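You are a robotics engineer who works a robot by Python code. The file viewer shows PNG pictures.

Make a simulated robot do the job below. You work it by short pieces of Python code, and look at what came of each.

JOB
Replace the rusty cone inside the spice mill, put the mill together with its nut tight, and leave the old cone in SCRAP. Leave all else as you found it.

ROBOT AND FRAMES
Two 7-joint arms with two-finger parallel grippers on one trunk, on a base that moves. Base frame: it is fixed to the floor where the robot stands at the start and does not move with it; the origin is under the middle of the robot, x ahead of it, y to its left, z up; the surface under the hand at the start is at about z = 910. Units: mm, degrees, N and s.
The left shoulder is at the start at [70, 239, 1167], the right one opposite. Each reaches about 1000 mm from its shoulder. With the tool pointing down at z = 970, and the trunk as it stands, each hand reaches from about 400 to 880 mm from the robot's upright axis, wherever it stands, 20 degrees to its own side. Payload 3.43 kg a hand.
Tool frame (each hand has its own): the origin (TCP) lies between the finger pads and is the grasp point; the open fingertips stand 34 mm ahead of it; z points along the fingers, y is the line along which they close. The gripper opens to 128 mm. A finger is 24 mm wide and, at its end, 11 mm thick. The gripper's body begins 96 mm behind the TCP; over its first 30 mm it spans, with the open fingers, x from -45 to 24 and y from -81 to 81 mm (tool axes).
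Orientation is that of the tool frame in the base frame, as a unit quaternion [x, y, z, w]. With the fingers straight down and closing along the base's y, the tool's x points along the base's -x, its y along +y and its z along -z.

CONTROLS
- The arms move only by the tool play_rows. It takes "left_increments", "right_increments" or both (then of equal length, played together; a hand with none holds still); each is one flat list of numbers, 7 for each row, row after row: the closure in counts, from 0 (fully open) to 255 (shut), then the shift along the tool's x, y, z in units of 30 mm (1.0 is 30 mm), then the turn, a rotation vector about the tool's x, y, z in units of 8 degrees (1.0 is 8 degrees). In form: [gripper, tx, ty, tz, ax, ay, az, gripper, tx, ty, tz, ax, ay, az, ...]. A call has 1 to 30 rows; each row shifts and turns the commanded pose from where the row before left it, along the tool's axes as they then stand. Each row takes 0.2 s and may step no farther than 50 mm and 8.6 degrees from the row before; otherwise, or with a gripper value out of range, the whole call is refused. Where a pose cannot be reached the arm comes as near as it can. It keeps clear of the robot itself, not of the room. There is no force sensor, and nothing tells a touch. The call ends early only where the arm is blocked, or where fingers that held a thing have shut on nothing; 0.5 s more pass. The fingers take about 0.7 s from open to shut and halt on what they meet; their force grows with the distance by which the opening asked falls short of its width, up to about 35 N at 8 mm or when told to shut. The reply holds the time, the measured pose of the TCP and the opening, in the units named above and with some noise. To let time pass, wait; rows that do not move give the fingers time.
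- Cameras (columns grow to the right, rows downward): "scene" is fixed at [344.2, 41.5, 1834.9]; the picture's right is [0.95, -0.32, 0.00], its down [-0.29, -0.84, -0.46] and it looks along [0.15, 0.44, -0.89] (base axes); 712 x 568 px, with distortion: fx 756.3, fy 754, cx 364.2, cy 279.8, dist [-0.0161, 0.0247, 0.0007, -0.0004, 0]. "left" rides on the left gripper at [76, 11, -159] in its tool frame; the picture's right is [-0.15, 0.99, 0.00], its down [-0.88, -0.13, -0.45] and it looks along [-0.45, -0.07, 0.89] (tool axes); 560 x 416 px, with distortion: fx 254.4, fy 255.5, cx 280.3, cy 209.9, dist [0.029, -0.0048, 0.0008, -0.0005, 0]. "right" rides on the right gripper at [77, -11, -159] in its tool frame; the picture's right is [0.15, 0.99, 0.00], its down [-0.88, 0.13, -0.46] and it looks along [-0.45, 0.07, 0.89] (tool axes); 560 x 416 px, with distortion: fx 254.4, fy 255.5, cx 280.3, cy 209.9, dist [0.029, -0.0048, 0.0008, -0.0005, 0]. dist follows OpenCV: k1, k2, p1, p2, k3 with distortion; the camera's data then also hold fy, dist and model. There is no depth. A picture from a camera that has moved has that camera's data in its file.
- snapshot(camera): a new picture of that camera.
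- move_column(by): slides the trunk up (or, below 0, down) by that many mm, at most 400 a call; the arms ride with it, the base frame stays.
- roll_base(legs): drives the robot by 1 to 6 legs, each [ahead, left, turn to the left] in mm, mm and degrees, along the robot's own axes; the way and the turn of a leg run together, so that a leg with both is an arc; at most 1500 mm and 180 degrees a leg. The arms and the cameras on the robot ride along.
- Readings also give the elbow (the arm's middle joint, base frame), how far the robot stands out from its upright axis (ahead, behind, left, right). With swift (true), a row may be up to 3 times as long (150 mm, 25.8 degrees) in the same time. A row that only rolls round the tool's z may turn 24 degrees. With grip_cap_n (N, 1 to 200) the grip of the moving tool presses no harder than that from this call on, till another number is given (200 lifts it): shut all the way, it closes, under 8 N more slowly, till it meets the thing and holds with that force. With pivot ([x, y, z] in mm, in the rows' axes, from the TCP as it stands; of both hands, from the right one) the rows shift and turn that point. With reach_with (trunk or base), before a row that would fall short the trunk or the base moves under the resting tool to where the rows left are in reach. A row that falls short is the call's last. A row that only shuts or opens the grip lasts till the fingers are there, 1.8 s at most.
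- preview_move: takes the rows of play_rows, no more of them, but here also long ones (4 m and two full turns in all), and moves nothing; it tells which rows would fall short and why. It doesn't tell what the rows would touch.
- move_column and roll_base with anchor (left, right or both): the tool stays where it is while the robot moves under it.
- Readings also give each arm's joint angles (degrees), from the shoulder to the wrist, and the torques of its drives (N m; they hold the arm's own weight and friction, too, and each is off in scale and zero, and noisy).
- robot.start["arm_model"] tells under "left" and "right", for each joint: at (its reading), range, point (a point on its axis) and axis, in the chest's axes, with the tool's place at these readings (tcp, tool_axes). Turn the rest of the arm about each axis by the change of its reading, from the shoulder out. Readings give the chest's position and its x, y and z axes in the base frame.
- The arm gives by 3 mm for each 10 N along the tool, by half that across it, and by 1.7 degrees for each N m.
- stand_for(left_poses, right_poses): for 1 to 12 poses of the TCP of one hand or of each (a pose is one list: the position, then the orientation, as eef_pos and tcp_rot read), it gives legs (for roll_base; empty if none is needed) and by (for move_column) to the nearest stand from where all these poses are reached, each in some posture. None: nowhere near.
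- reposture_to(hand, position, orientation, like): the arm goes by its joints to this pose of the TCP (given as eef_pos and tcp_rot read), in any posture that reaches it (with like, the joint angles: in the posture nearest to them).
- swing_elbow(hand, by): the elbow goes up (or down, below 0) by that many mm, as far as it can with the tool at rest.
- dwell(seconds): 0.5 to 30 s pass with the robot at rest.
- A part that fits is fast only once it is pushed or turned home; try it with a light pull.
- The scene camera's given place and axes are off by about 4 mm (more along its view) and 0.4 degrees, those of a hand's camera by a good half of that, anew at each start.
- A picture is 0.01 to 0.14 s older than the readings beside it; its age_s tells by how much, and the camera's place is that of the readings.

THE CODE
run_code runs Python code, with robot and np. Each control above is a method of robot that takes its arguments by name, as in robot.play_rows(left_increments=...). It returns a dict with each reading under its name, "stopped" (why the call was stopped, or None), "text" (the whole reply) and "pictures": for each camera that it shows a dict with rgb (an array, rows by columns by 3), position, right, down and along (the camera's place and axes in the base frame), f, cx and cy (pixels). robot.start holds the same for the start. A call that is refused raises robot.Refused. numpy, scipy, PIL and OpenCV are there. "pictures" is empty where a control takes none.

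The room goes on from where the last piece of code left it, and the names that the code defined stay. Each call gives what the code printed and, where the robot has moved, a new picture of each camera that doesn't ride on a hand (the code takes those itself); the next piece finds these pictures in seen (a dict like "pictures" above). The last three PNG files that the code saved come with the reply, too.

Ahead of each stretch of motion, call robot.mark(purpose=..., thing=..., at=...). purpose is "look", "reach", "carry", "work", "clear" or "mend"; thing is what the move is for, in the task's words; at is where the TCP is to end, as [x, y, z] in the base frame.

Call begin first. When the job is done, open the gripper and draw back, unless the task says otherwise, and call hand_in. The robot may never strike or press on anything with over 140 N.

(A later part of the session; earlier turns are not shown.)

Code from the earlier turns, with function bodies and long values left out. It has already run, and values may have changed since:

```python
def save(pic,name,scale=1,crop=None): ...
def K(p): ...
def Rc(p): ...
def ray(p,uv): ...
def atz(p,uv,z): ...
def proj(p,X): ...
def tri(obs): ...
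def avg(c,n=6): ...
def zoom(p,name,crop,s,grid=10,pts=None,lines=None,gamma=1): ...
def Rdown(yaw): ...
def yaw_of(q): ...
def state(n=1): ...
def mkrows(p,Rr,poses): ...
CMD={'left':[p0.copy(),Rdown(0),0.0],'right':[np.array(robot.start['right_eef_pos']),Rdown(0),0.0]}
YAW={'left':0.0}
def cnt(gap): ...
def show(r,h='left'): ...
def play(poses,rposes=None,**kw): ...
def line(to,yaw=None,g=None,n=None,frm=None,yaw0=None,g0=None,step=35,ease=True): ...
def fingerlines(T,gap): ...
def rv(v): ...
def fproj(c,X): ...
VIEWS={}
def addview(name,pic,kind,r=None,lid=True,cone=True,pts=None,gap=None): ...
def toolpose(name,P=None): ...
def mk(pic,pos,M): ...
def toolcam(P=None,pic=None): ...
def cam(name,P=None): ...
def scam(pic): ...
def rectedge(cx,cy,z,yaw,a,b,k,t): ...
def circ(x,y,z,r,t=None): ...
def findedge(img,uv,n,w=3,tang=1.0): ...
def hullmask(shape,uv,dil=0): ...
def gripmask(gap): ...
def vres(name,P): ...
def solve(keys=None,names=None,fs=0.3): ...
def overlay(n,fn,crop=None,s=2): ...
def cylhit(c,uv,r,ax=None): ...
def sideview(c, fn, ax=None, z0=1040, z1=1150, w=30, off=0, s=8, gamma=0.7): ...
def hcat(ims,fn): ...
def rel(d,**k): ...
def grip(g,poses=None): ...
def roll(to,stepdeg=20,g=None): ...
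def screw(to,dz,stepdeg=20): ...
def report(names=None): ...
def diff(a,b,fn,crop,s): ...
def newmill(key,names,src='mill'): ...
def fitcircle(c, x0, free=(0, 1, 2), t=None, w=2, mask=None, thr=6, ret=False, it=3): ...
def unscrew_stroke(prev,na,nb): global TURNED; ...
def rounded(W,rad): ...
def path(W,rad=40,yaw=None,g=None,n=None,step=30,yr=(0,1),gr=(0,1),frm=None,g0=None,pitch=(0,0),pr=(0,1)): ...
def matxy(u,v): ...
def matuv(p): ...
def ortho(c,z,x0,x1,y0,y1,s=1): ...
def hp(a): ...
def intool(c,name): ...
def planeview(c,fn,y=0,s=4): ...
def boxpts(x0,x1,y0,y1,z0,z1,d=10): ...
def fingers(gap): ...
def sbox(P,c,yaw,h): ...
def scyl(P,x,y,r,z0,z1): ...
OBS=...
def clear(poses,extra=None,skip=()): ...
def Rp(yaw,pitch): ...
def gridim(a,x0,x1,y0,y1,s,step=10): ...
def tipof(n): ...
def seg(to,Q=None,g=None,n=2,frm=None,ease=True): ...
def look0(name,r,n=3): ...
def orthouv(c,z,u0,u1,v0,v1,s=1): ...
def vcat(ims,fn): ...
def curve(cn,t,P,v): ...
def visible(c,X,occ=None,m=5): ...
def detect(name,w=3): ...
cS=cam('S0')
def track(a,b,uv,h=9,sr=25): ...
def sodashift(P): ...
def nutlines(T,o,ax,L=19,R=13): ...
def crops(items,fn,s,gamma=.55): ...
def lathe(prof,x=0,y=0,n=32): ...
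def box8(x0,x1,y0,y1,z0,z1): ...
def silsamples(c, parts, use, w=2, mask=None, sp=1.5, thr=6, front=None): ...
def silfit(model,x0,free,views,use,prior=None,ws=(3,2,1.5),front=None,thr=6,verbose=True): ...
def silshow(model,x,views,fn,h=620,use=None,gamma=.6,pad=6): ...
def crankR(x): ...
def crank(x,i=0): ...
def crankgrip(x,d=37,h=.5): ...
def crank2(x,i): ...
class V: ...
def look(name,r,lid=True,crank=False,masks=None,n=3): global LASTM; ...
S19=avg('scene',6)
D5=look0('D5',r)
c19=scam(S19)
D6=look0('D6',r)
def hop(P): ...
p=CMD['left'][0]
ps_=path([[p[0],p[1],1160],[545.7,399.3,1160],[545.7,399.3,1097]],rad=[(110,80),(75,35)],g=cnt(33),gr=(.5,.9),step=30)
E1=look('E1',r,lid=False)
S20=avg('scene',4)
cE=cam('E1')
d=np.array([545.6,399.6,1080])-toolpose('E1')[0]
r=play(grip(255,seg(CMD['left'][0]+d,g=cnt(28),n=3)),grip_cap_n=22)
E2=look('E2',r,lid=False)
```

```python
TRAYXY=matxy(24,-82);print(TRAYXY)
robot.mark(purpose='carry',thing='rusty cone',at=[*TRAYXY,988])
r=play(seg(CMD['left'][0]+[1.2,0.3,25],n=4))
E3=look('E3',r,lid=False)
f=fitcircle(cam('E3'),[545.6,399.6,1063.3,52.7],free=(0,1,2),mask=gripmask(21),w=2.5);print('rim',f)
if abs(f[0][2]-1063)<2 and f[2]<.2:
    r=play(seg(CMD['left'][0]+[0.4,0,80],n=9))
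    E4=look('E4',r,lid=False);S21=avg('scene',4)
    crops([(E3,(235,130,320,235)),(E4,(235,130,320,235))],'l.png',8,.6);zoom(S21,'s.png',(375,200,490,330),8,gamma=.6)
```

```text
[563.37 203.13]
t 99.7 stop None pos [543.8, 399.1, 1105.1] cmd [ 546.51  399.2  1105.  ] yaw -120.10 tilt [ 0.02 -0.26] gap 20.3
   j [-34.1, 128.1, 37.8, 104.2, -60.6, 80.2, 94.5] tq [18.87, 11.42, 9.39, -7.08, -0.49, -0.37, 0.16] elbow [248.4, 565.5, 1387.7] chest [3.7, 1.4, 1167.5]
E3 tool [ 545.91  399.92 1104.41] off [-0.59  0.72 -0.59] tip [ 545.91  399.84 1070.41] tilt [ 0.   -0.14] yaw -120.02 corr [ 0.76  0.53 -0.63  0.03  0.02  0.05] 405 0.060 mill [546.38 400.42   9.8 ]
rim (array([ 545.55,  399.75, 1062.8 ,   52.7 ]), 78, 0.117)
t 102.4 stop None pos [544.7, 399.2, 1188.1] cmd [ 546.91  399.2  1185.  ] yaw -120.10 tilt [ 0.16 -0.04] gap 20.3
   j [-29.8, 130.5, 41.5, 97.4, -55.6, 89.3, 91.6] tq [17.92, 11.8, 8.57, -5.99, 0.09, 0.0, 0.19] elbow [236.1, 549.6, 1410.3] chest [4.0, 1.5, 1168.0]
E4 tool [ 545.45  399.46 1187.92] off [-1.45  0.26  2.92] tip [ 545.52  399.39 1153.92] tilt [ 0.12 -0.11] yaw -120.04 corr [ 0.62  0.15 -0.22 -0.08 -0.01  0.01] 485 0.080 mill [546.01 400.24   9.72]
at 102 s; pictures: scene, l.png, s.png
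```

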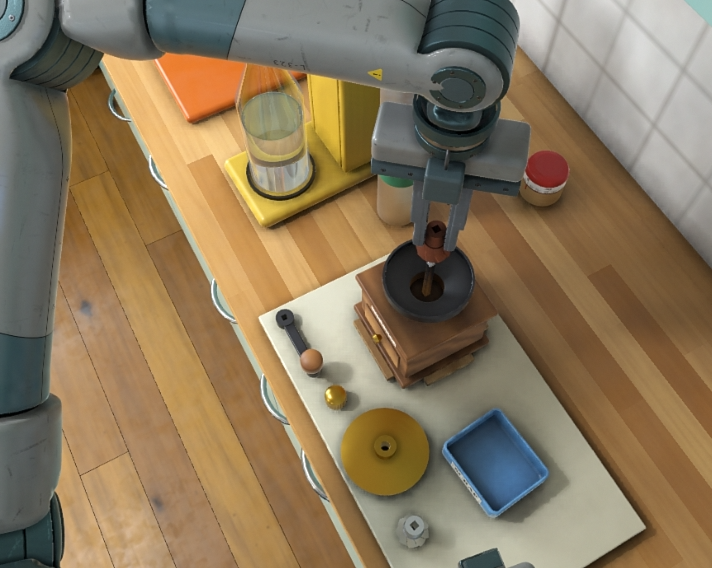

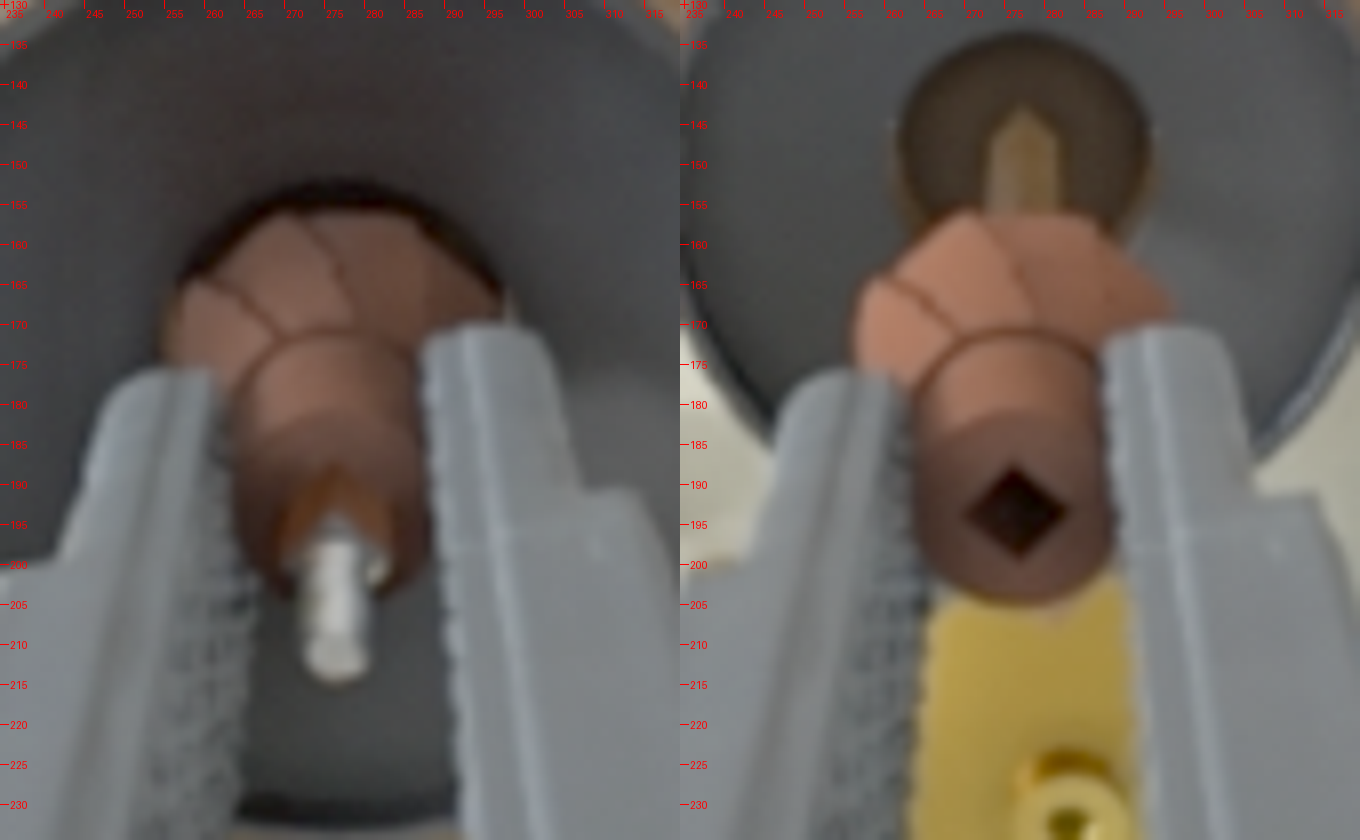

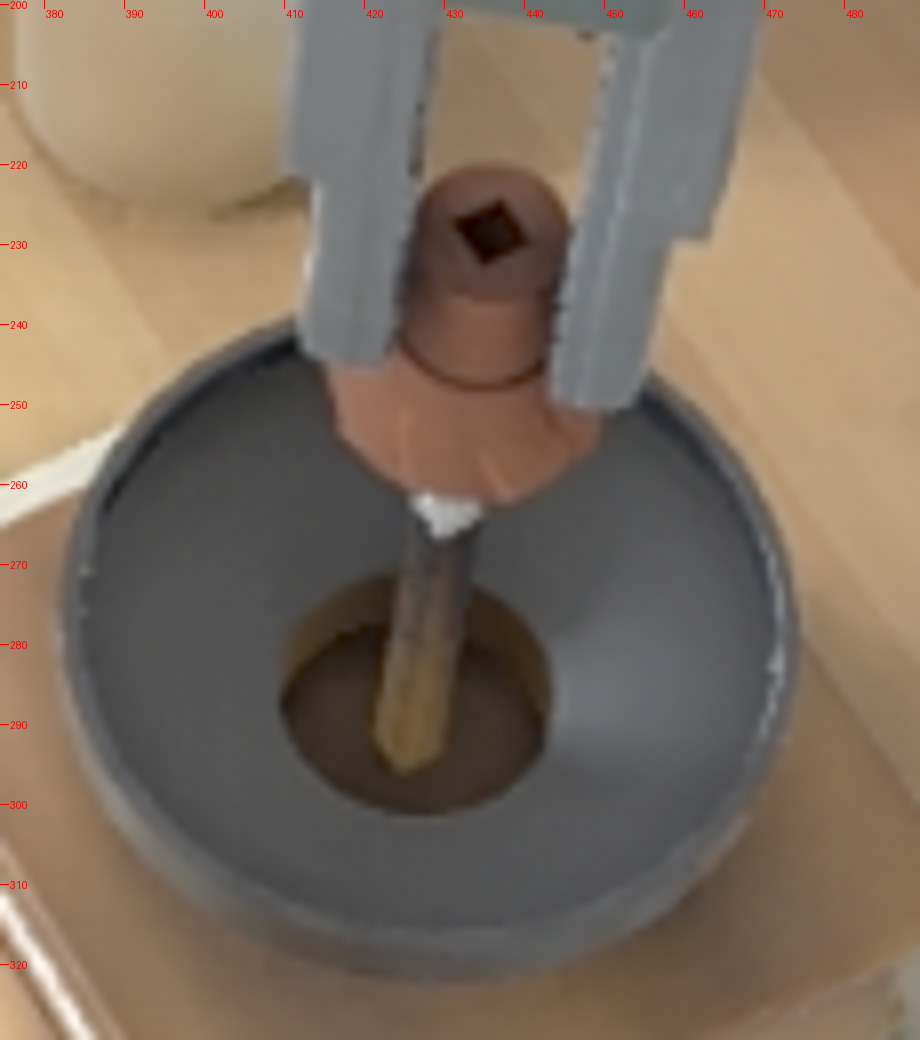

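```python
OBS['shaft']=lambda P:scyl(P,545.6,399.5,5,1020,1113)
CONEP=np.vstack([circ(0,0,60,rr,np.arange(24)/24) for rr in[19,10,2]])
p=CMD['left'][0]
ps_=path([[*TRAYXY,1188],[*TRAYXY,998]],rad=[(90,110)],yaw=250,step=27);clear(ps_,CONEP,skip=('tray',))
nx=[(200,np.r_[TRAYXY,1040],Rdown(254)),(200,np.array([445,162,1040.]),Rdown(254)),(200,np.array([445,162,984.]),Rdown(254)),(200,np.array([445,162,1100.]),Rdown(254))]
print(robot.preview_move(left_increments=mkrows(CMD['left'][0],CMD['left'][1],ps_+nx))['text']);clear(nx)
r=play(ps_)
E5=look('E5',r,lid=False,masks=[fproj(toolcam(),circ(0,0,60,20))]);save(E5,'l.png',2)
```

```text
clear {'hopper': (57, 2), 'shaft': (12, 0), 'newcone': (80, 12), 'righthand': (76, 12), 'lid': (58, 12)}
every row is in reach
clear {'tray': (55, 0), 'newcone': (-6, 2), 'righthand': (7, 3), 'lid': (30, 2)}
t 106.3 stop None pos [563.6, 202.9, 999.6] cmd [563.37 203.13 998.  ] yaw -110.04 tilt [ 0.16 -0.03] gap 20.3
   j [-54.3, 145.7, 50.7, 110.8, -67.3, 65.3, 131.3] tq [23.0, 2.34, 8.38, -5.11, 0.07, 0.07, 0.08] elbow [380.5, 461.1, 1366.4] chest [5.0, 1.1, 1168.3]
E5 tool [564.6  202.39 999.01] off [ 1.24 -0.74  1.01] tip [564.72 202.41 965.01] tilt [0.2  0.03] yaw -110.12 corr [ 0.16  0.03 -0.32 -0.01  0.04  0.03] 72 0.063 mill [546.01 400.24   9.72]
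at 106 s; pictures: scene, l.png
```

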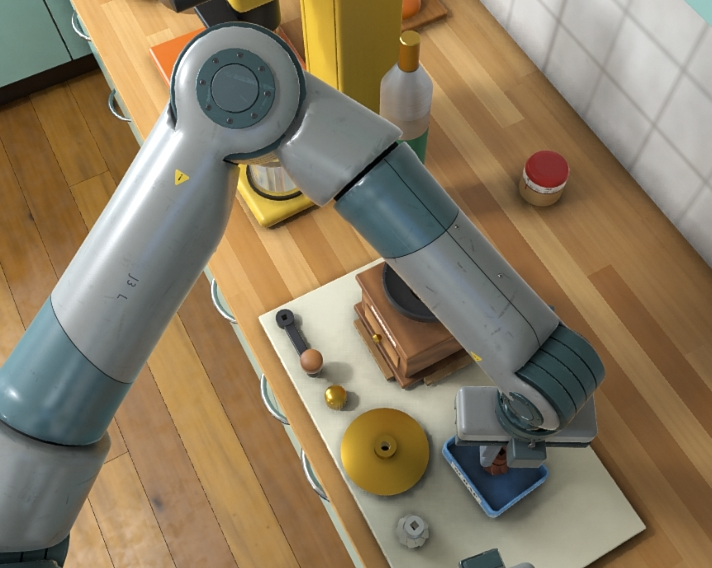

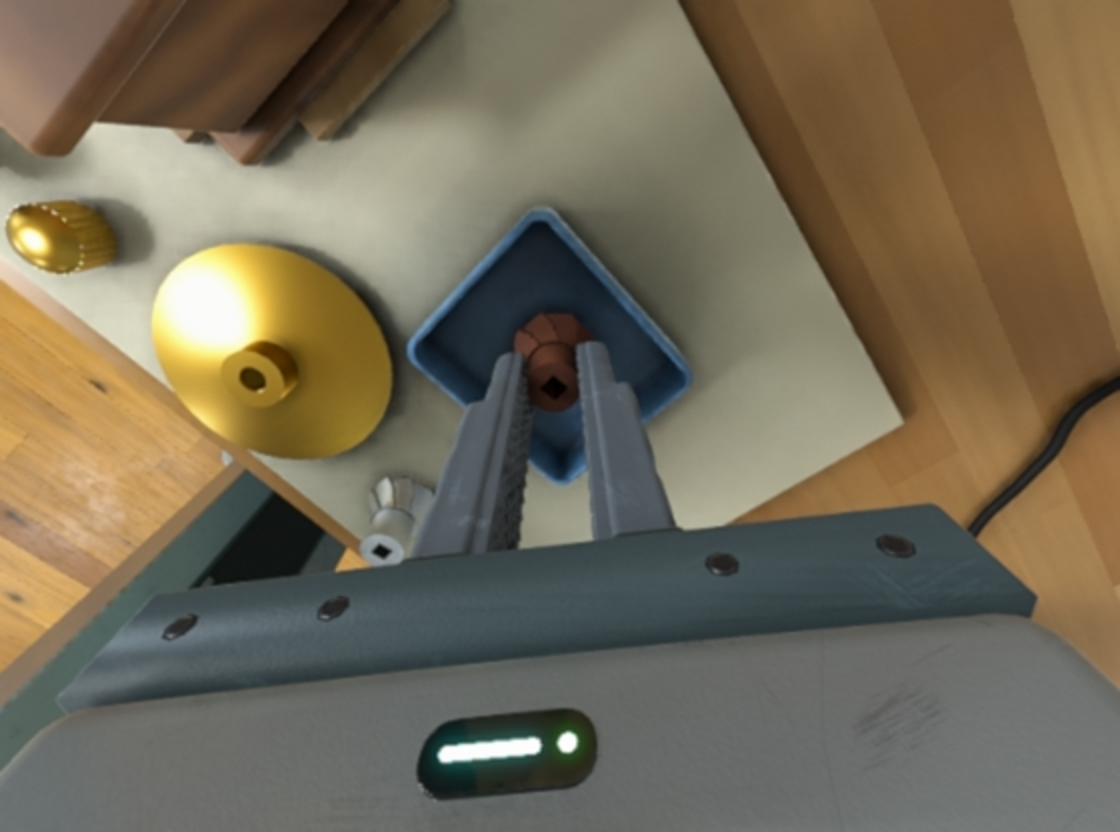

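```python
r=play(seg(CMD['left'][0]+[0,0,-12.5],n=3));E6=look0('E6',r)
robot.mark(purpose='clear',thing='rusty cone',at=[*TRAYXY,1025])
r=play(grip(cnt(34)));E7=look('E7',r,lid=False,masks=[fproj(toolcam(),circ(0,0,60,20))])
crops([(E6,(235,130,320,235)),(E7,(235,130,320,235))],'l.png',7,.6)
S22=avg('scene',6)
def sq(x,i=0):
    return {'sq':np.vstack([rectedge(x['x'],x['y'],x['z'],x['a'],x['h'],x['h'],k,np.array([0.])) for k in range(4)]),'top':circ(x['x'],x['y'],x['z'],x['r'])}
vs=[(scam(S22),None),(cam('S0'),None),(cam('E5'),None),(cam('A2'),None),(cam('A6'),None),(cam('R0'),None)]
NC=silfit(sq,dict(x=444.8,y=162,z=964.5,a=23,h=3.9,r=10.5),['x','y','z','a','h'],vs,['sq'],ws=(1.5,1.2,1),front={'sq':[]})
silshow(sq,NC,vs[:4],'r.png',400)
vo=[(cam('E4'),None),(scam(S21),None)]
OC=silfit(sq,dict(x=546,y=400,z=1168.6,a=10,h=3.9,r=10.5),['x','y','z','a','h'],vo,['sq'],ws=(2,1.2,1),front={'sq':[]})
for v in vo: silfit(sq,OC,['x','y','a','h'],[v],['sq'],ws=(1.2,1),front={'sq':[]})
for v in vs: silfit(sq,NC,['x','y','a','h'],[v],['sq'],ws=(1.5,1),front={'sq':[]})
```

```text
t 107.2 stop None pos [563.9, 201.7, 986.0] cmd [563.37 203.13 985.5 ] yaw -110.04 tilt [ 0.16 -0.03] gap 20.3
   j [-55.1, 146.0, 49.9, 111.2, -68.4, 64.0, 131.9] tq [22.92, 3.11, 8.12, -4.45, 0.16, -0.01, 0.08] elbow [389.5, 458.2, 1360.7] chest [5.0, 1.1, 1168.3]
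E6 tool [564.47 202.41 986.56] off [ 1.1  -0.73  1.06] tip [564.61 202.42 952.56]
t 107.8 stop None pos [563.7, 201.7, 985.9] cmd [563.37 203.13 985.5 ] yaw -110.04 tilt [ 0.16 -0.03] gap 34.5
   j [-55.1, 146.0, 49.9, 111.2, -68.3, 64.0, 131.8] tq [22.09, 2.21, 7.98, -4.78, 0.06, 0.03, 0.08] elbow [384.7, 457.0, 1360.9] chest [4.9, 1.0, 1168.3]
E7 tool [564.47 202.47 986.54] off [ 1.1  -0.66  1.04] tip [564.6  202.48 952.54] tilt [0.22 0.  ] yaw -110.10 corr [ 0.17  0.03  0.04  0.01  0.   -0.01] 68 0.091 mill [546.01 400.24   9.72]
x=444.91(0.08) y=161.95(0.09) z=963.70(0.15) a=20.36(1.48) h=3.74(0.06) | n 102 med 0.15
x=545.77(0.08) y=400.10(0.08) z=1169.40(0.17) a=9.28(1.46) h=3.78(0.06) | n 45 med 0.04
x=545.77(0.10) y=400.10(0.09) a=9.43(1.72) h=3.76(0.06) | n 26 med 0.04
x=545.77(0.15) y=400.10(0.15) a=8.51(2.81) h=3.83(0.11) | n 19 med 0.04
x=444.85(0.14) y=162.00(0.14) a=20.31(2.52) h=3.86(0.10) | n 20 med 0.04
x=444.84(0.14) y=162.02(0.14) a=21.03(2.52) h=3.86(0.10) | n 20 med 0.02
x=445.22(0.17) y=161.42(0.16) a=19.79(3.57) h=3.55(0.12) | n 18 med 0.09
x=445.07(0.19) y=161.99(0.20) a=20.55(3.73) h=3.60(0.13) | n 16 med 0.06
x=444.90(0.27) y=161.96(0.23) a=17.00(5.00) h=3.55(0.17) | n 14 med 0.10
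x=444.94(0.26) y=162.05(0.23) a=15.71(4.78) h=3.60(0.17) | n 13 med 0.03
at 108 s; pictures: scene, l.png, r.png
```

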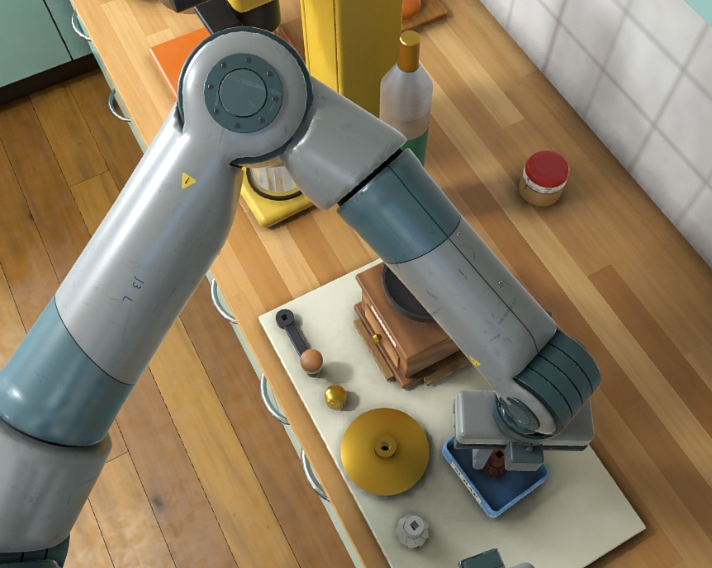

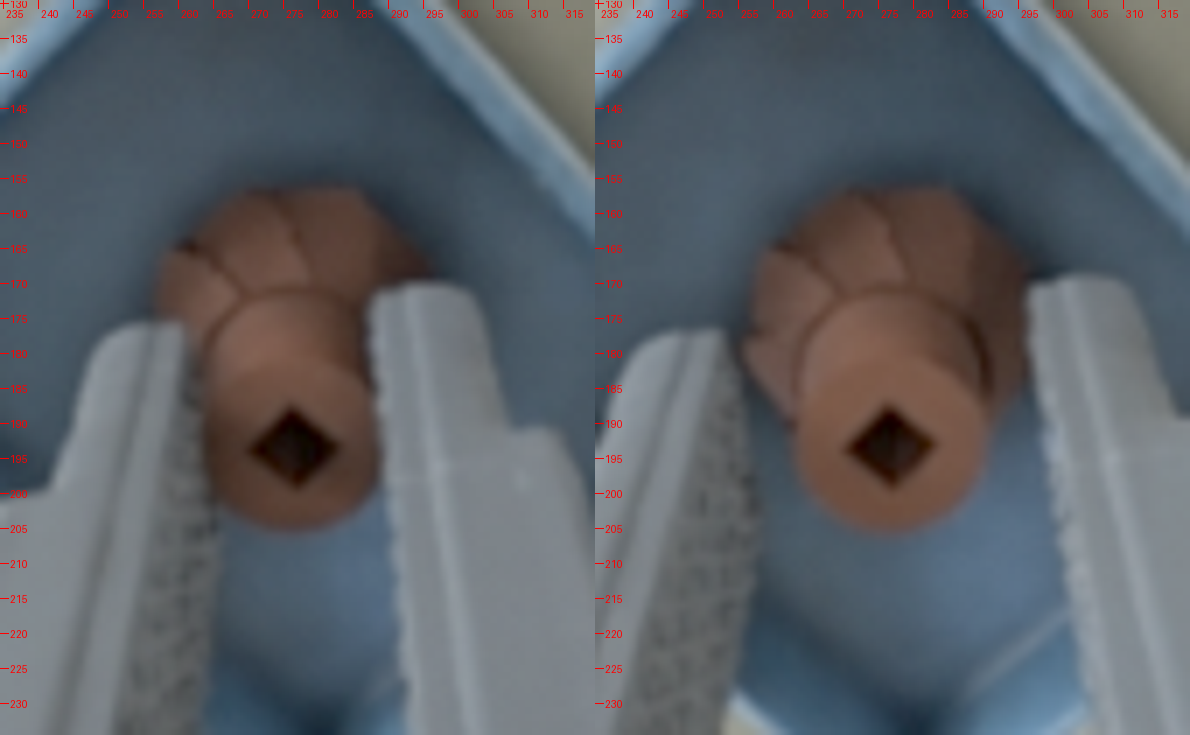

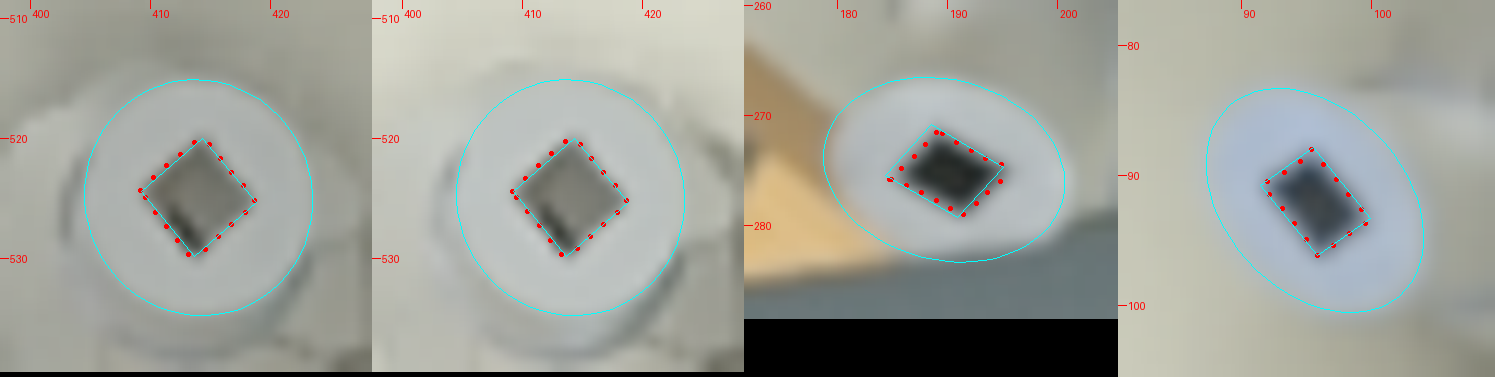

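```python
OBS['oldcone']=lambda P:np.minimum(scyl(P,565,203,10.5,928,968),scyl(P,565,203,19,928,940))
OBS['newcone']=lambda P:np.minimum(scyl(P,444.9,162,10.5,925,965),scyl(P,444.9,162,19,925,937))
robot.mark(purpose='reach',thing='new cone',at=[444.9,162,984])
p=CMD['left'][0]
ps_=path([[p[0],p[1],1030],[444.9,162,1030],[444.9,162,1000]],rad=[(22,40),(40,20)],yaw=250.6,g=cnt(38),n=9)
pr=CMD['right'][0].copy();rp=[(0,pr+np.array([0,-70,0])*(0.5-0.5*np.cos(np.pi*min(1,i/6))),CMD['right'][1]) for i in range(1,10)]
CMD['right'][0]=pr+[0,-70,0];clear(ps_);CMD['right'][0]=pr
r=play(ps_,rp);print(r['right_eef_pos'])
F1=look('F1',r,lid=False)
zoom(F1,'l.png',(200,110,360,260),6,gamma=.8)
NC1=silfit(sq,dict(NC,z=964.5),['x','y','a','h'],[(cam('F1'),None)],['sq'],ws=(2.5,1.5,1),front={'sq':[]})
```

```text
clear {'tray': (9, 0), 'newcone': (9, 8), 'righthand': (75, 7), 'lid': (39, 8), 'oldcone': (5, 0)}
t 111.2 stop None pos [442.7, 160.7, 1000.4] cmd [ 444.9  162.  1000. ] yaw -109.70 tilt [ 0.32 -0.06] gap 37.4
   j [-49.5, 146.6, 53.0, 131.8, -71.2, 60.5, 152.9] tq [19.27, 2.56, 6.85, -4.29, 0.0, -0.01, 0.11] elbow [367.0, 452.9, 1394.8] chest [3.5, 0.2, 1167.2]
[442.9, -67.5, 1185.1]
F1 tool [ 444.06  160.87 1000.49] off [-0.84 -1.13  0.49] tip [444.3  160.81 966.49] tilt [ 0.39 -0.1 ] yaw -109.71 corr [ 0.21  0.04  0.04 -0.   -0.01  0.01] 9 0.047 mill [546.01 400.24   9.72]
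x=445.54(0.10) y=160.64(0.10) a=19.68(1.93) h=3.73(0.07) | n 24 med 0.04
at 111 s; pictures: scene, l.png
```

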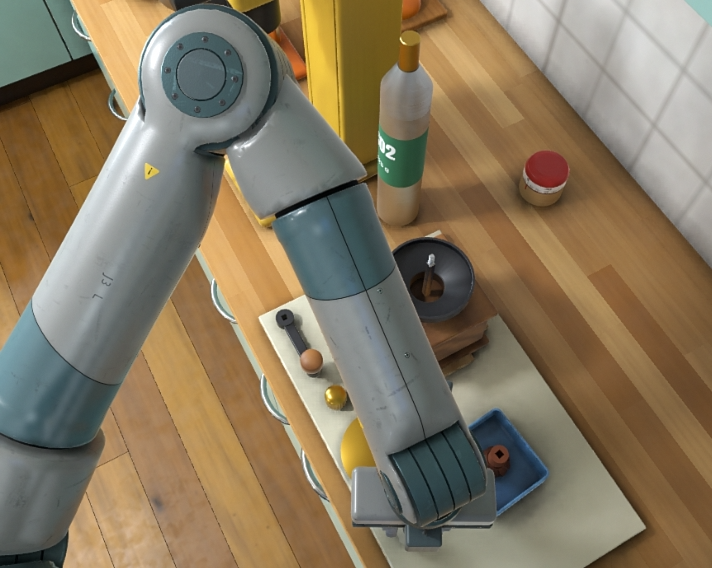

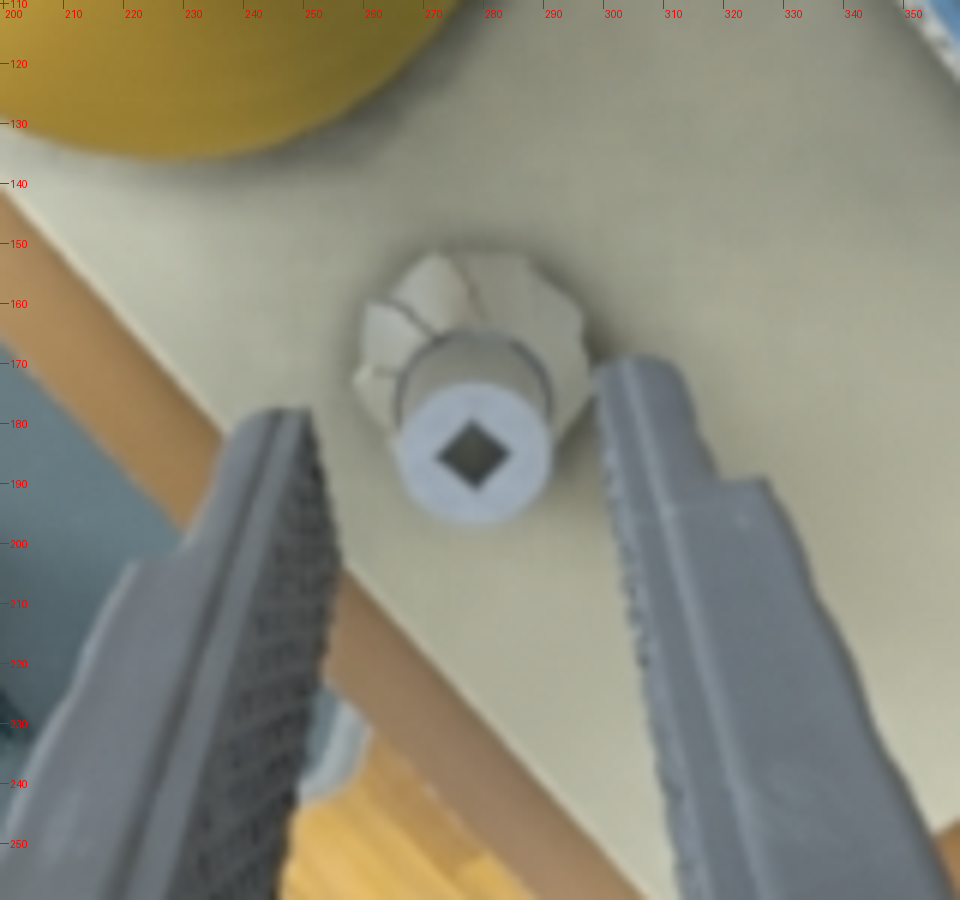

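```python
r=play(grip(255,seg(CMD['left'][0]+[1.3,-0.2,-15.8],g=cnt(29),n=3)),grip_cap_n=22)
F2=look0('F2',r)
def inhand(pic,z=19.5): return silfit(sq,dict(x=0,y=0,z=z,a=50,h=3.8,r=10.5),['x','y','a','h'],[(toolcam(pic=pic),None)],['sq'],ws=(2.5,1.5,1),front={'sq':[]})
inhand(E4,18.5);inhand(F2,toolpose('F2')[0][2]-964.5)
if 19<r['left_finger_gap']<22.5:
    robot.mark(purpose='carry',thing='new cone',at=[545.7,399.8,1082])
    p=CMD['left'][0]
    ps_=path([[p[0],p[1],1205],[546.3,399.5,1205],[546.3,399.5,1183]],rad=[(170,120),(60,16)],yaw=240,yr=(.2,.9),step=28);clear(ps_,CONEP,skip=('newcone',))
    r=play(ps_)
    F3=look('F3',r,lid=False);S23=avg('scene',6);inhand(F3,20.5)
    crops([(F2,(235,130,320,235)),(F3,(235,130,320,235))],'l.png',8,.7);zoom(S23,'s.png',(375,200,490,330),8,gamma=.7)
```

```text
t 113.1 stop None pos [446.4, 161.5, 984.9] cmd [446.2 161.8 984.2] yaw -109.12 tilt [ 0.16 -0.03] gap 20.5
   j [-51.9, 146.6, 52.9, 131.6, -73.7, 60.2, 154.3] tq [19.66, 2.64, 7.14, -3.75, 0.09, -0.07, 0.1] elbow [374.2, 452.4, 1382.9] chest [3.6, 0.2, 1167.5]
F2 tool [447.06 162.04 984.48] off [0.86 0.24 0.28] tip [447.14 161.98 950.48]
x=0.74(0.09) y=-0.09(0.09) a=50.23(1.72) h=3.75(0.06) | n 26 med 0.04
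x=-0.88(0.09) y=0.00(0.09) a=50.86(1.77) h=3.73(0.07) | n 25 med 0.02
clear {'hopper': (66, 15), 'shaft': (10, 15), 'tray': (57, 0), 'righthand': (75, 3), 'lid': (24, 0), 'oldcone': (83, 0)}
t 117.0 stop None pos [545.5, 399.0, 1185.7] cmd [ 546.3  399.5 1183. ] yaw -120.00 tilt [-0.16  0.04] gap 20.5
   j [-39.6, 125.6, 57.6, 97.3, -62.0, 97.3, 96.5] tq [17.82, 9.76, 8.79, -5.05, -0.04, -0.07, 0.13] elbow [256.3, 572.5, 1365.1] chest [3.2, 1.3, 1166.9]
F3 tool [ 547.07  399.84 1185.15] off [0.77 0.34 2.15] tip [ 547.06  399.84 1151.15] tilt [-0.  0.] yaw -120.03 corr [ 0.54  0.45 -0.64 -0.02 -0.06  0.01] 480 0.072 mill [546.02 400.12   9.77]
x=-1.08(0.09) y=-0.04(0.10) a=50.75(1.80) h=3.66(0.07) | n 25 med 0.04
at 117 s; pictures: scene, l.png, s.png
```

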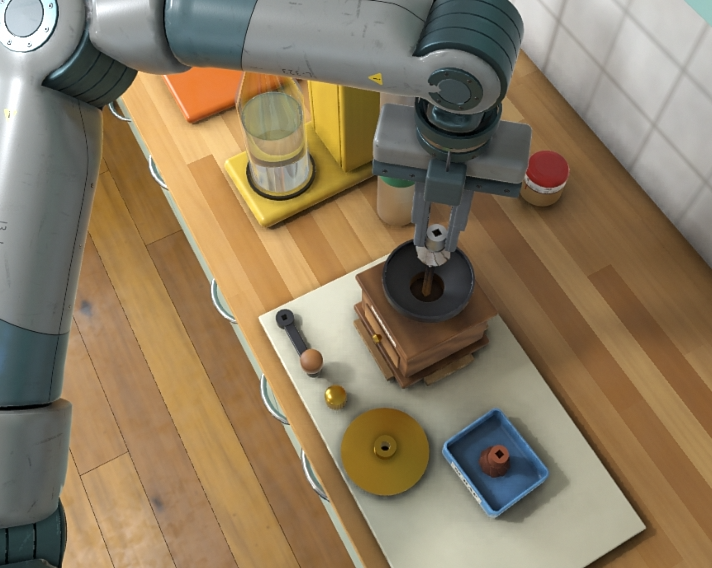

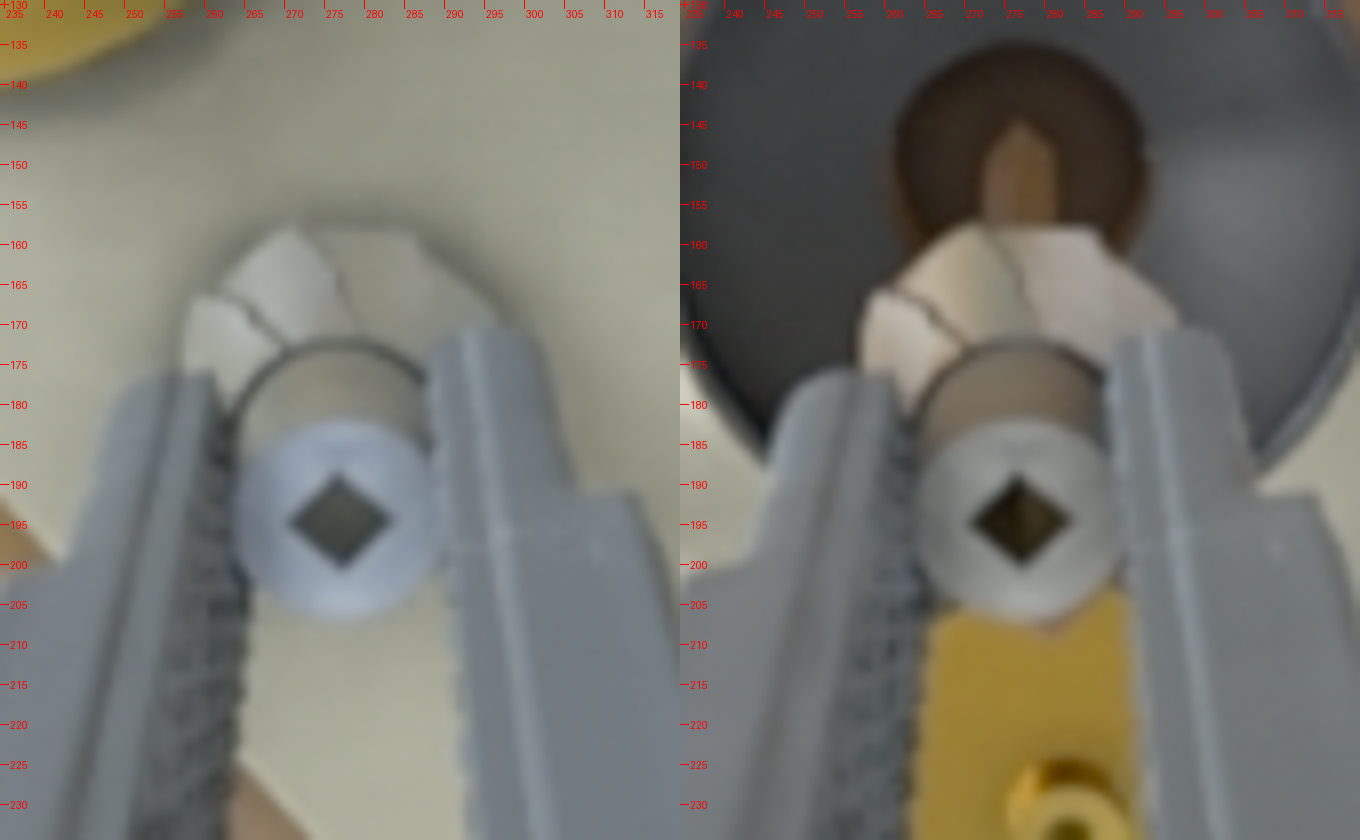

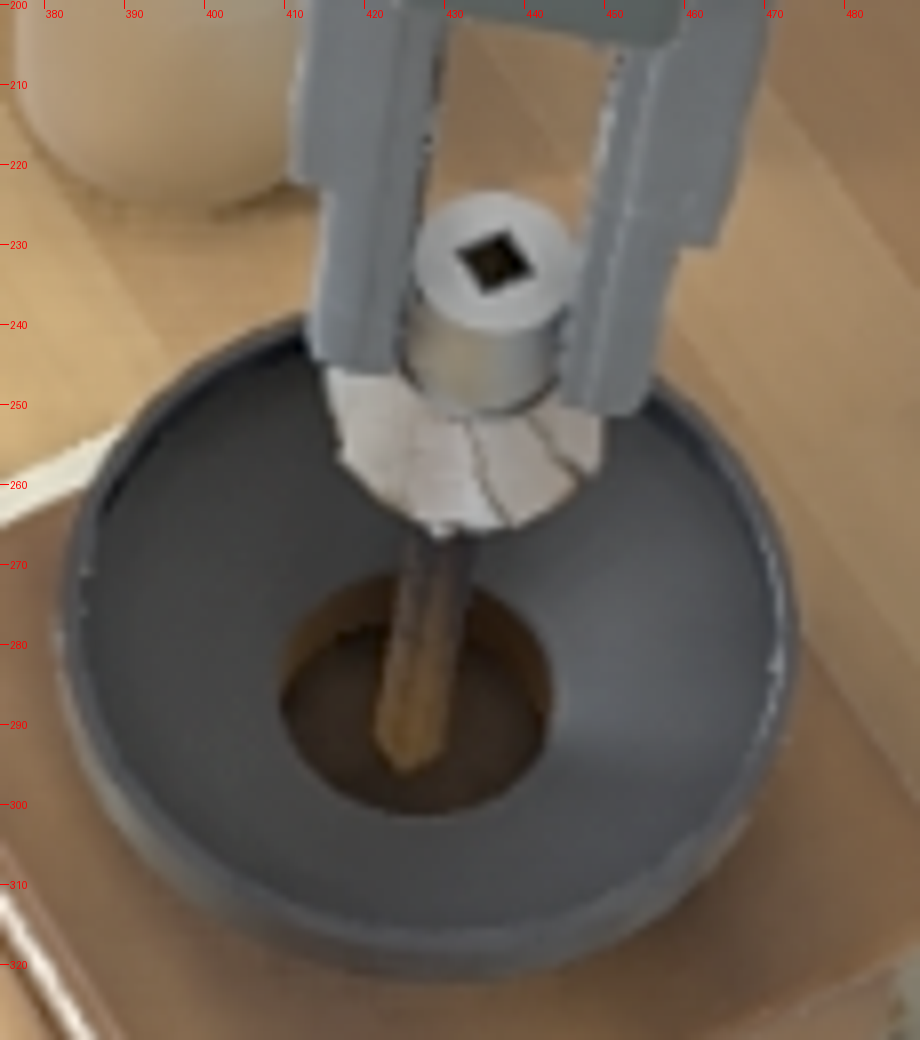

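```python
def hopm(x,i=0):
    return {'throat':circ(x['x'],x['y'],x['z'],x['r'],np.arange(48)/48),'rim':circ(x['x'],x['y'],x['zr'],x['rr'],np.arange(96)/96)}
def scenemask(name,extra=None):
    p,Rm=toolpose(name);c=cam('S0');m=np.zeros((568,712),bool);g=VIEWS[name]['gap']
    for B in [box8(-25,25,-83,83,-150,-96),box8(-47,-20,-22,22,-165,-100),box8(-13,13,g/2,g/2+17,-96,35),box8(-13,13,-g/2-17,-g/2,-96,35)]+([extra] if extra is not None else []):
        m|=hullmask(m.shape,fproj(c,B@Rm.T+p),2)
    return m
CONEH=lathe([(11,19),(19.5,61)])
def axis2(name,Sp,extra=CONEH):
    m1=gripmask(VIEWS[name]['gap'])|hullmask((416,560),fproj(toolcam(),extra),2);m2=scenemask(name,extra)
    m2|=hullmask(m2.shape,fproj(cS,lathe([(5.5,1020),(5.5,1113)],545.7,399.8)),1)
    vs=[(cam(name),m1),(scam(Sp),m2)]
    x=silfit(hopm,dict(x=545.7,y=399.8,z=1039,r=20.2,zr=1063,rr=52.7),['x','y','z','r'],vs,['throat'],ws=(2,1.2),front={'throat':[],'rim':[]})
    return x
def cone2(name,Sp,zt=20.5):
    p,Rm=toolpose(name);q=p+Rm@[-1,0,zt]
    return silfit(sq,dict(x=q[0],y=q[1],z=q[2],a=10,h=3.8,r=10.5),['x','y','z','a','h'],[(cam(name),None),(scam(Sp),None)],['sq'],ws=(2,1.2,1),front={'sq':[]})
print('E1');axis2('E1',S20,lathe([(11,-20),(11,45)]))
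print('E4');axis2('E4',S21);cone2('E4',S21,18.5)
print('F3');ax_=axis2('F3',S23);co_=cone2('F3',S23)
for P in [S19,S20,S21,S23]: print(fitcircle(scam(P),[545.6,399.5,1039.1,20.35],free=(0,1),t=np.r_[np.linspace(.3,.5,20),np.linspace(.78,1.02,20)],w=2),fitcircle(scam(P),[545.6,399.5,1063.3,52.7],free=(0,1),t=np.r_[np.linspace(.3,.42,20),np.linspace(-.12,.05,20)],w=2))
```

```text
E1
x=545.41(0.09) y=399.62(0.11) z=1037.48(0.72) r=19.95(0.21) | n 61 med 0.07
E4
x=545.90(0.09) y=400.08(0.10) z=1038.93(0.27) r=20.15(0.07) | n 98 med 0.09
x=545.77(0.08) y=400.10(0.08) z=1169.40(0.17) a=9.28(1.46) h=3.78(0.06) | n 45 med 0.04
F3
x=545.99(0.09) y=400.20(0.09) z=1038.65(0.26) r=20.16(0.07) | n 98 med 0.08
x=546.27(0.09) y=398.68(0.08) z=1163.91(0.18) a=8.49(1.57) h=3.69(0.06) | n 43 med 0.06
(array([ 545.32,  399.5 , 1039.1 ,   20.35]), 40, 0.091) (array([ 545.52,  399.54, 1063.3 ,   52.7 ]), 36, 0.069)
(array([ 545.64,  399.57, 1039.1 ,   20.35]), 21, 0.115) (array([ 545.58,  399.53, 1063.3 ,   52.7 ]), 37, 0.061)
(array([ 545.8 ,  399.92, 1039.1 ,   20.35]), 38, 0.139) (array([ 545.99,  400.24, 1063.3 ,   52.7 ]), 37, 0.08)
(array([ 545.86,  399.94, 1039.1 ,   20.35]), 38, 0.126) (array([ 546.03,  400.26, 1063.3 ,   52.7 ]), 35, 0.077)
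at 117 s; pictures: none, as the robot has not moved
```

```python
YAW['left']=240.7
r=play(seg(CMD['left'][0]+[-0.25,1.35,-9],Rdown(240.7),n=3))
F4=look('F4',r,lid=False);S24=avg('scene',5)
ax_=axis2('F4',S24);co_=cone2('F4',S24,21.2)
```

```text
t 118.1 stop None pos [543.3, 400.9, 1174.9] cmd [ 546.05  400.85 1174.  ] yaw -119.49 tilt [-0.06  0.1 ] gap 20.5
   j [-40.9, 124.6, 58.7, 98.4, -63.1, 97.1, 97.6] tq [17.51, 9.7, 9.1, -4.9, -0.05, -0.08, 0.17] elbow [257.7, 578.5, 1356.5] chest [4.4, 1.3, 1166.7]
F4 tool [ 545.85  400.96 1175.51] off [-0.2   0.11  1.51] tip [ 545.85  400.96 1141.51] tilt [0.   0.01] yaw -119.51 corr [ 1.04  0.52  0.23 -0.04 -0.06  0.04] 477 0.072 mill [546.19 400.24   9.79]
x=545.91(0.09) y=400.07(0.10) z=1038.94(0.26) r=20.14(0.07) | n 99 med 0.10
x=545.17(0.09) y=399.88(0.08) z=1154.57(0.18) a=8.92(1.56) h=3.73(0.06) | n 43 med 0.06
at 118 s; pictures: scene
```

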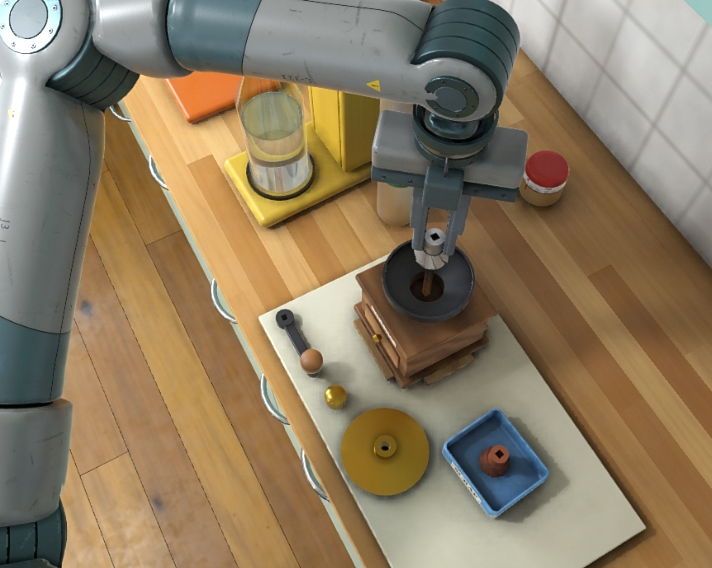

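```python
YAW['left']=241.
ps_=seg(CMD['left'][0]+[0.75,0.1,-1.2],Rdown(241.),n=1);ps_=seg(ps_[-1][1]+[0,0,-9.5],n=4,frm=ps_)
r=play(ps_)
F5=look('F5',r,lid=False);S25=avg('scene',5)
ax_=axis2('F5',S25);co_=cone2('F5',S25,21);inhand(F5,20.5)
```

```text
t 120.0 stop None pos [545.4, 402.9, 1164.5] cmd [ 546.8   400.95 1163.3 ] yaw -118.98 tilt [ 0.43 -0.28] gap 20.5
   j [-41.3, 123.8, 58.0, 99.6, -63.8, 95.6, 98.4] tq [18.63, 10.76, 9.36, -4.71, 0.09, 0.02, 0.15] elbow [254.3, 578.0, 1351.0] chest [4.5, 1.3, 1166.7]
F5 tool [ 545.81  402.14 1164.02] off [-0.99  1.19  0.72] tip [ 546.03  401.99 1130.02] tilt [ 0.38 -0.25] yaw -119.01 corr [ 0.23 -0.11 -0.52 -0.04  0.02  0.01] 468 0.076 mill [546.23 400.39   9.71]
x=546.00(0.08) y=400.17(0.09) z=1038.70(0.29) r=20.17(0.07) | n 91 med 0.09
x=545.23(0.09) y=400.86(0.08) z=1142.80(0.19) a=9.70(1.60) h=3.65(0.06) | n 43 med 0.07
x=-1.08(0.10) y=-0.04(0.10) a=50.90(1.94) h=3.59(0.07) | n 24 med 0.04
at 120 s; pictures: scene
```

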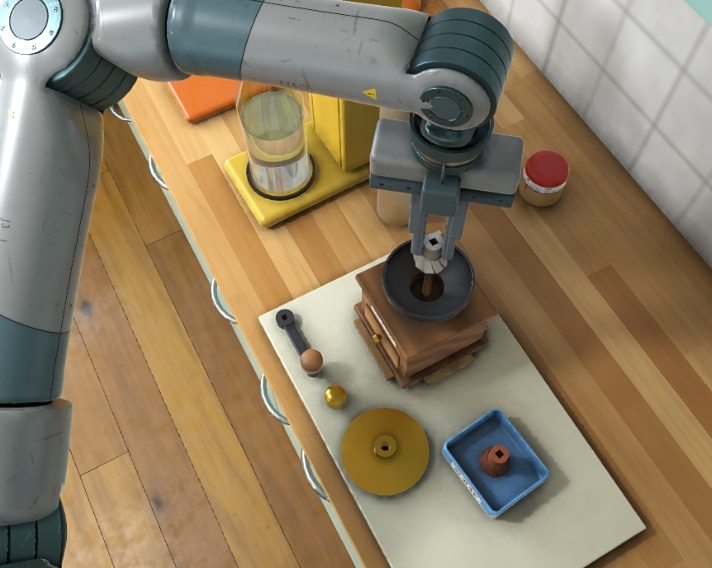

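```python
ps_=seg(CMD['left'][0]+[0.6,-0.6,-2],n=1);ps_=seg(ps_[-1][1]+[0,0,-11],n=4,frm=ps_)
r=play(ps_)
F6=look('F6',r,lid=False);S26=avg('scene',5)
ax_=axis2('F6',S26);co_=cone2('F6',S26,21);inhand(F6,20.5)
```

```text
t 121.4 stop None pos [546.1, 399.1, 1152.4] cmd [ 547.4   400.35 1150.3 ] yaw -118.98 tilt [ 0.43 -0.28] gap 20.5
   j [-41.9, 123.6, 57.3, 100.7, -64.4, 94.2, 98.8] tq [17.77, 10.07, 9.15, -4.57, 0.0, -0.18, 0.16] elbow [255.0, 579.3, 1349.6] chest [4.5, 1.4, 1166.7]
F6 tool [ 546.57  400.71 1152.48] off [-0.83  0.36  2.18] tip [ 546.8   400.6  1118.48] tilt [ 0.38 -0.18] yaw -119.01 corr [ 0.3   0.99 -0.42  0.05  0.01 -0.03] 462 0.070 mill [546.43 400.35   9.74]
x=545.91(0.08) y=400.18(0.09) z=1038.75(0.35) r=20.15(0.09) | n 82 med 0.07
x=545.97(0.09) y=399.57(0.08) z=1131.39(0.19) a=10.31(1.56) h=3.63(0.06) | n 43 med 0.05
x=-1.04(0.10) y=-0.07(0.10) a=50.89(1.91) h=3.59(0.07) | n 24 med 0.02
at 121 s; pictures: scene
```

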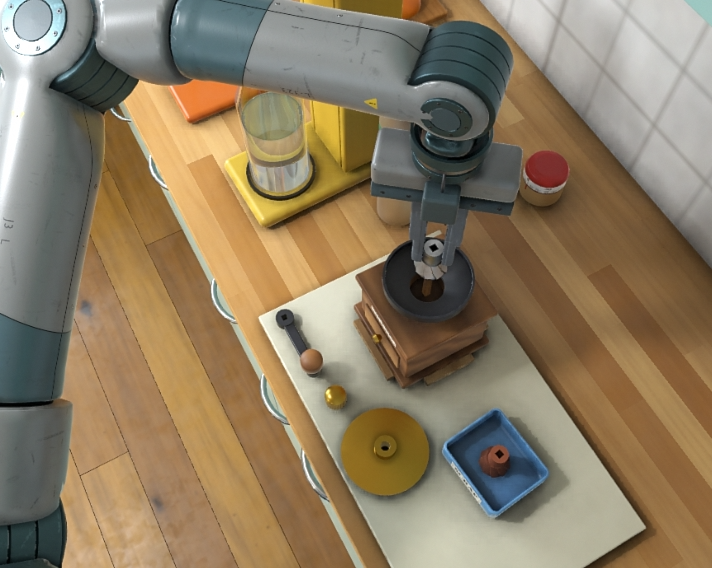

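```python
r=play(seg(CMD['left'][0]+[-0.1,0.2,-9],n=2))
F7=look('F7',r,lid=False,n=2)
if toolpose('F7')[0][2]-CMD['left'][0][2]<4.5:
    r=play(seg([546.9,400.5,1086],n=9))
    F8=look('F8',r,lid=False);S27=avg('scene',5)
    print(fitcircle(cam('F8'),[545.9,400.1,1063,52.7],free=(0,1,2),mask=gripmask(21),w=2.5))
    crops([(E2,(235,130,320,245)),(F8,(235,130,320,245))],'l.png',7,.7)
```

```text
t 122.3 stop None pos [545.6, 400.3, 1144.0] cmd [ 547.3   400.55 1141.3 ] yaw -118.98 tilt [ 0.12 -0.2 ] gap 20.5
   j [-42.4, 123.5, 56.8, 100.9, -64.7, 93.4, 98.7] tq [17.62, 9.74, 8.99, -5.49, -0.51, -0.71, 0.11] elbow [257.2, 581.8, 1347.7] chest [4.0, 1.2, 1166.7]
F7 tool [ 547.27  400.82 1144.27] off [-0.03  0.27  2.97] tip [ 547.37  400.68 1110.27] tilt [ 0.16 -0.23] yaw -119.03 corr [ 0.2   0.84  0.05 -0.01 -0.03 -0.01] 454 0.069 mill [546.33 400.27   9.72]
t 124.5 stop None pos [545.5, 400.3, 1089.0] cmd [ 546.9  400.5 1086. ] yaw -119.07 tilt [ 0.12 -0.2 ] gap 20.5
   j [-46.4, 121.6, 55.1, 104.9, -68.5, 88.1, 100.3] tq [17.85, 9.62, 9.22, -5.1, -0.76, -0.8, 0.18] elbow [263.4, 591.1, 1324.5] chest [3.8, 1.1, 1167.2]
F8 tool [ 547.17  401.19 1088.54] off [0.27 0.69 2.54] tip [ 547.23  401.08 1054.54] tilt [ 0.11 -0.19] yaw -119.04 corr [ 0.85  0.21 -0.59 -0.01  0.02  0.02] 394 0.056 mill [546.24 400.45   9.77]
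(array([ 545.73,  399.89, 1063.01,   52.7 ]), 77, 0.117)
at 125 s; pictures: scene, l.png
```

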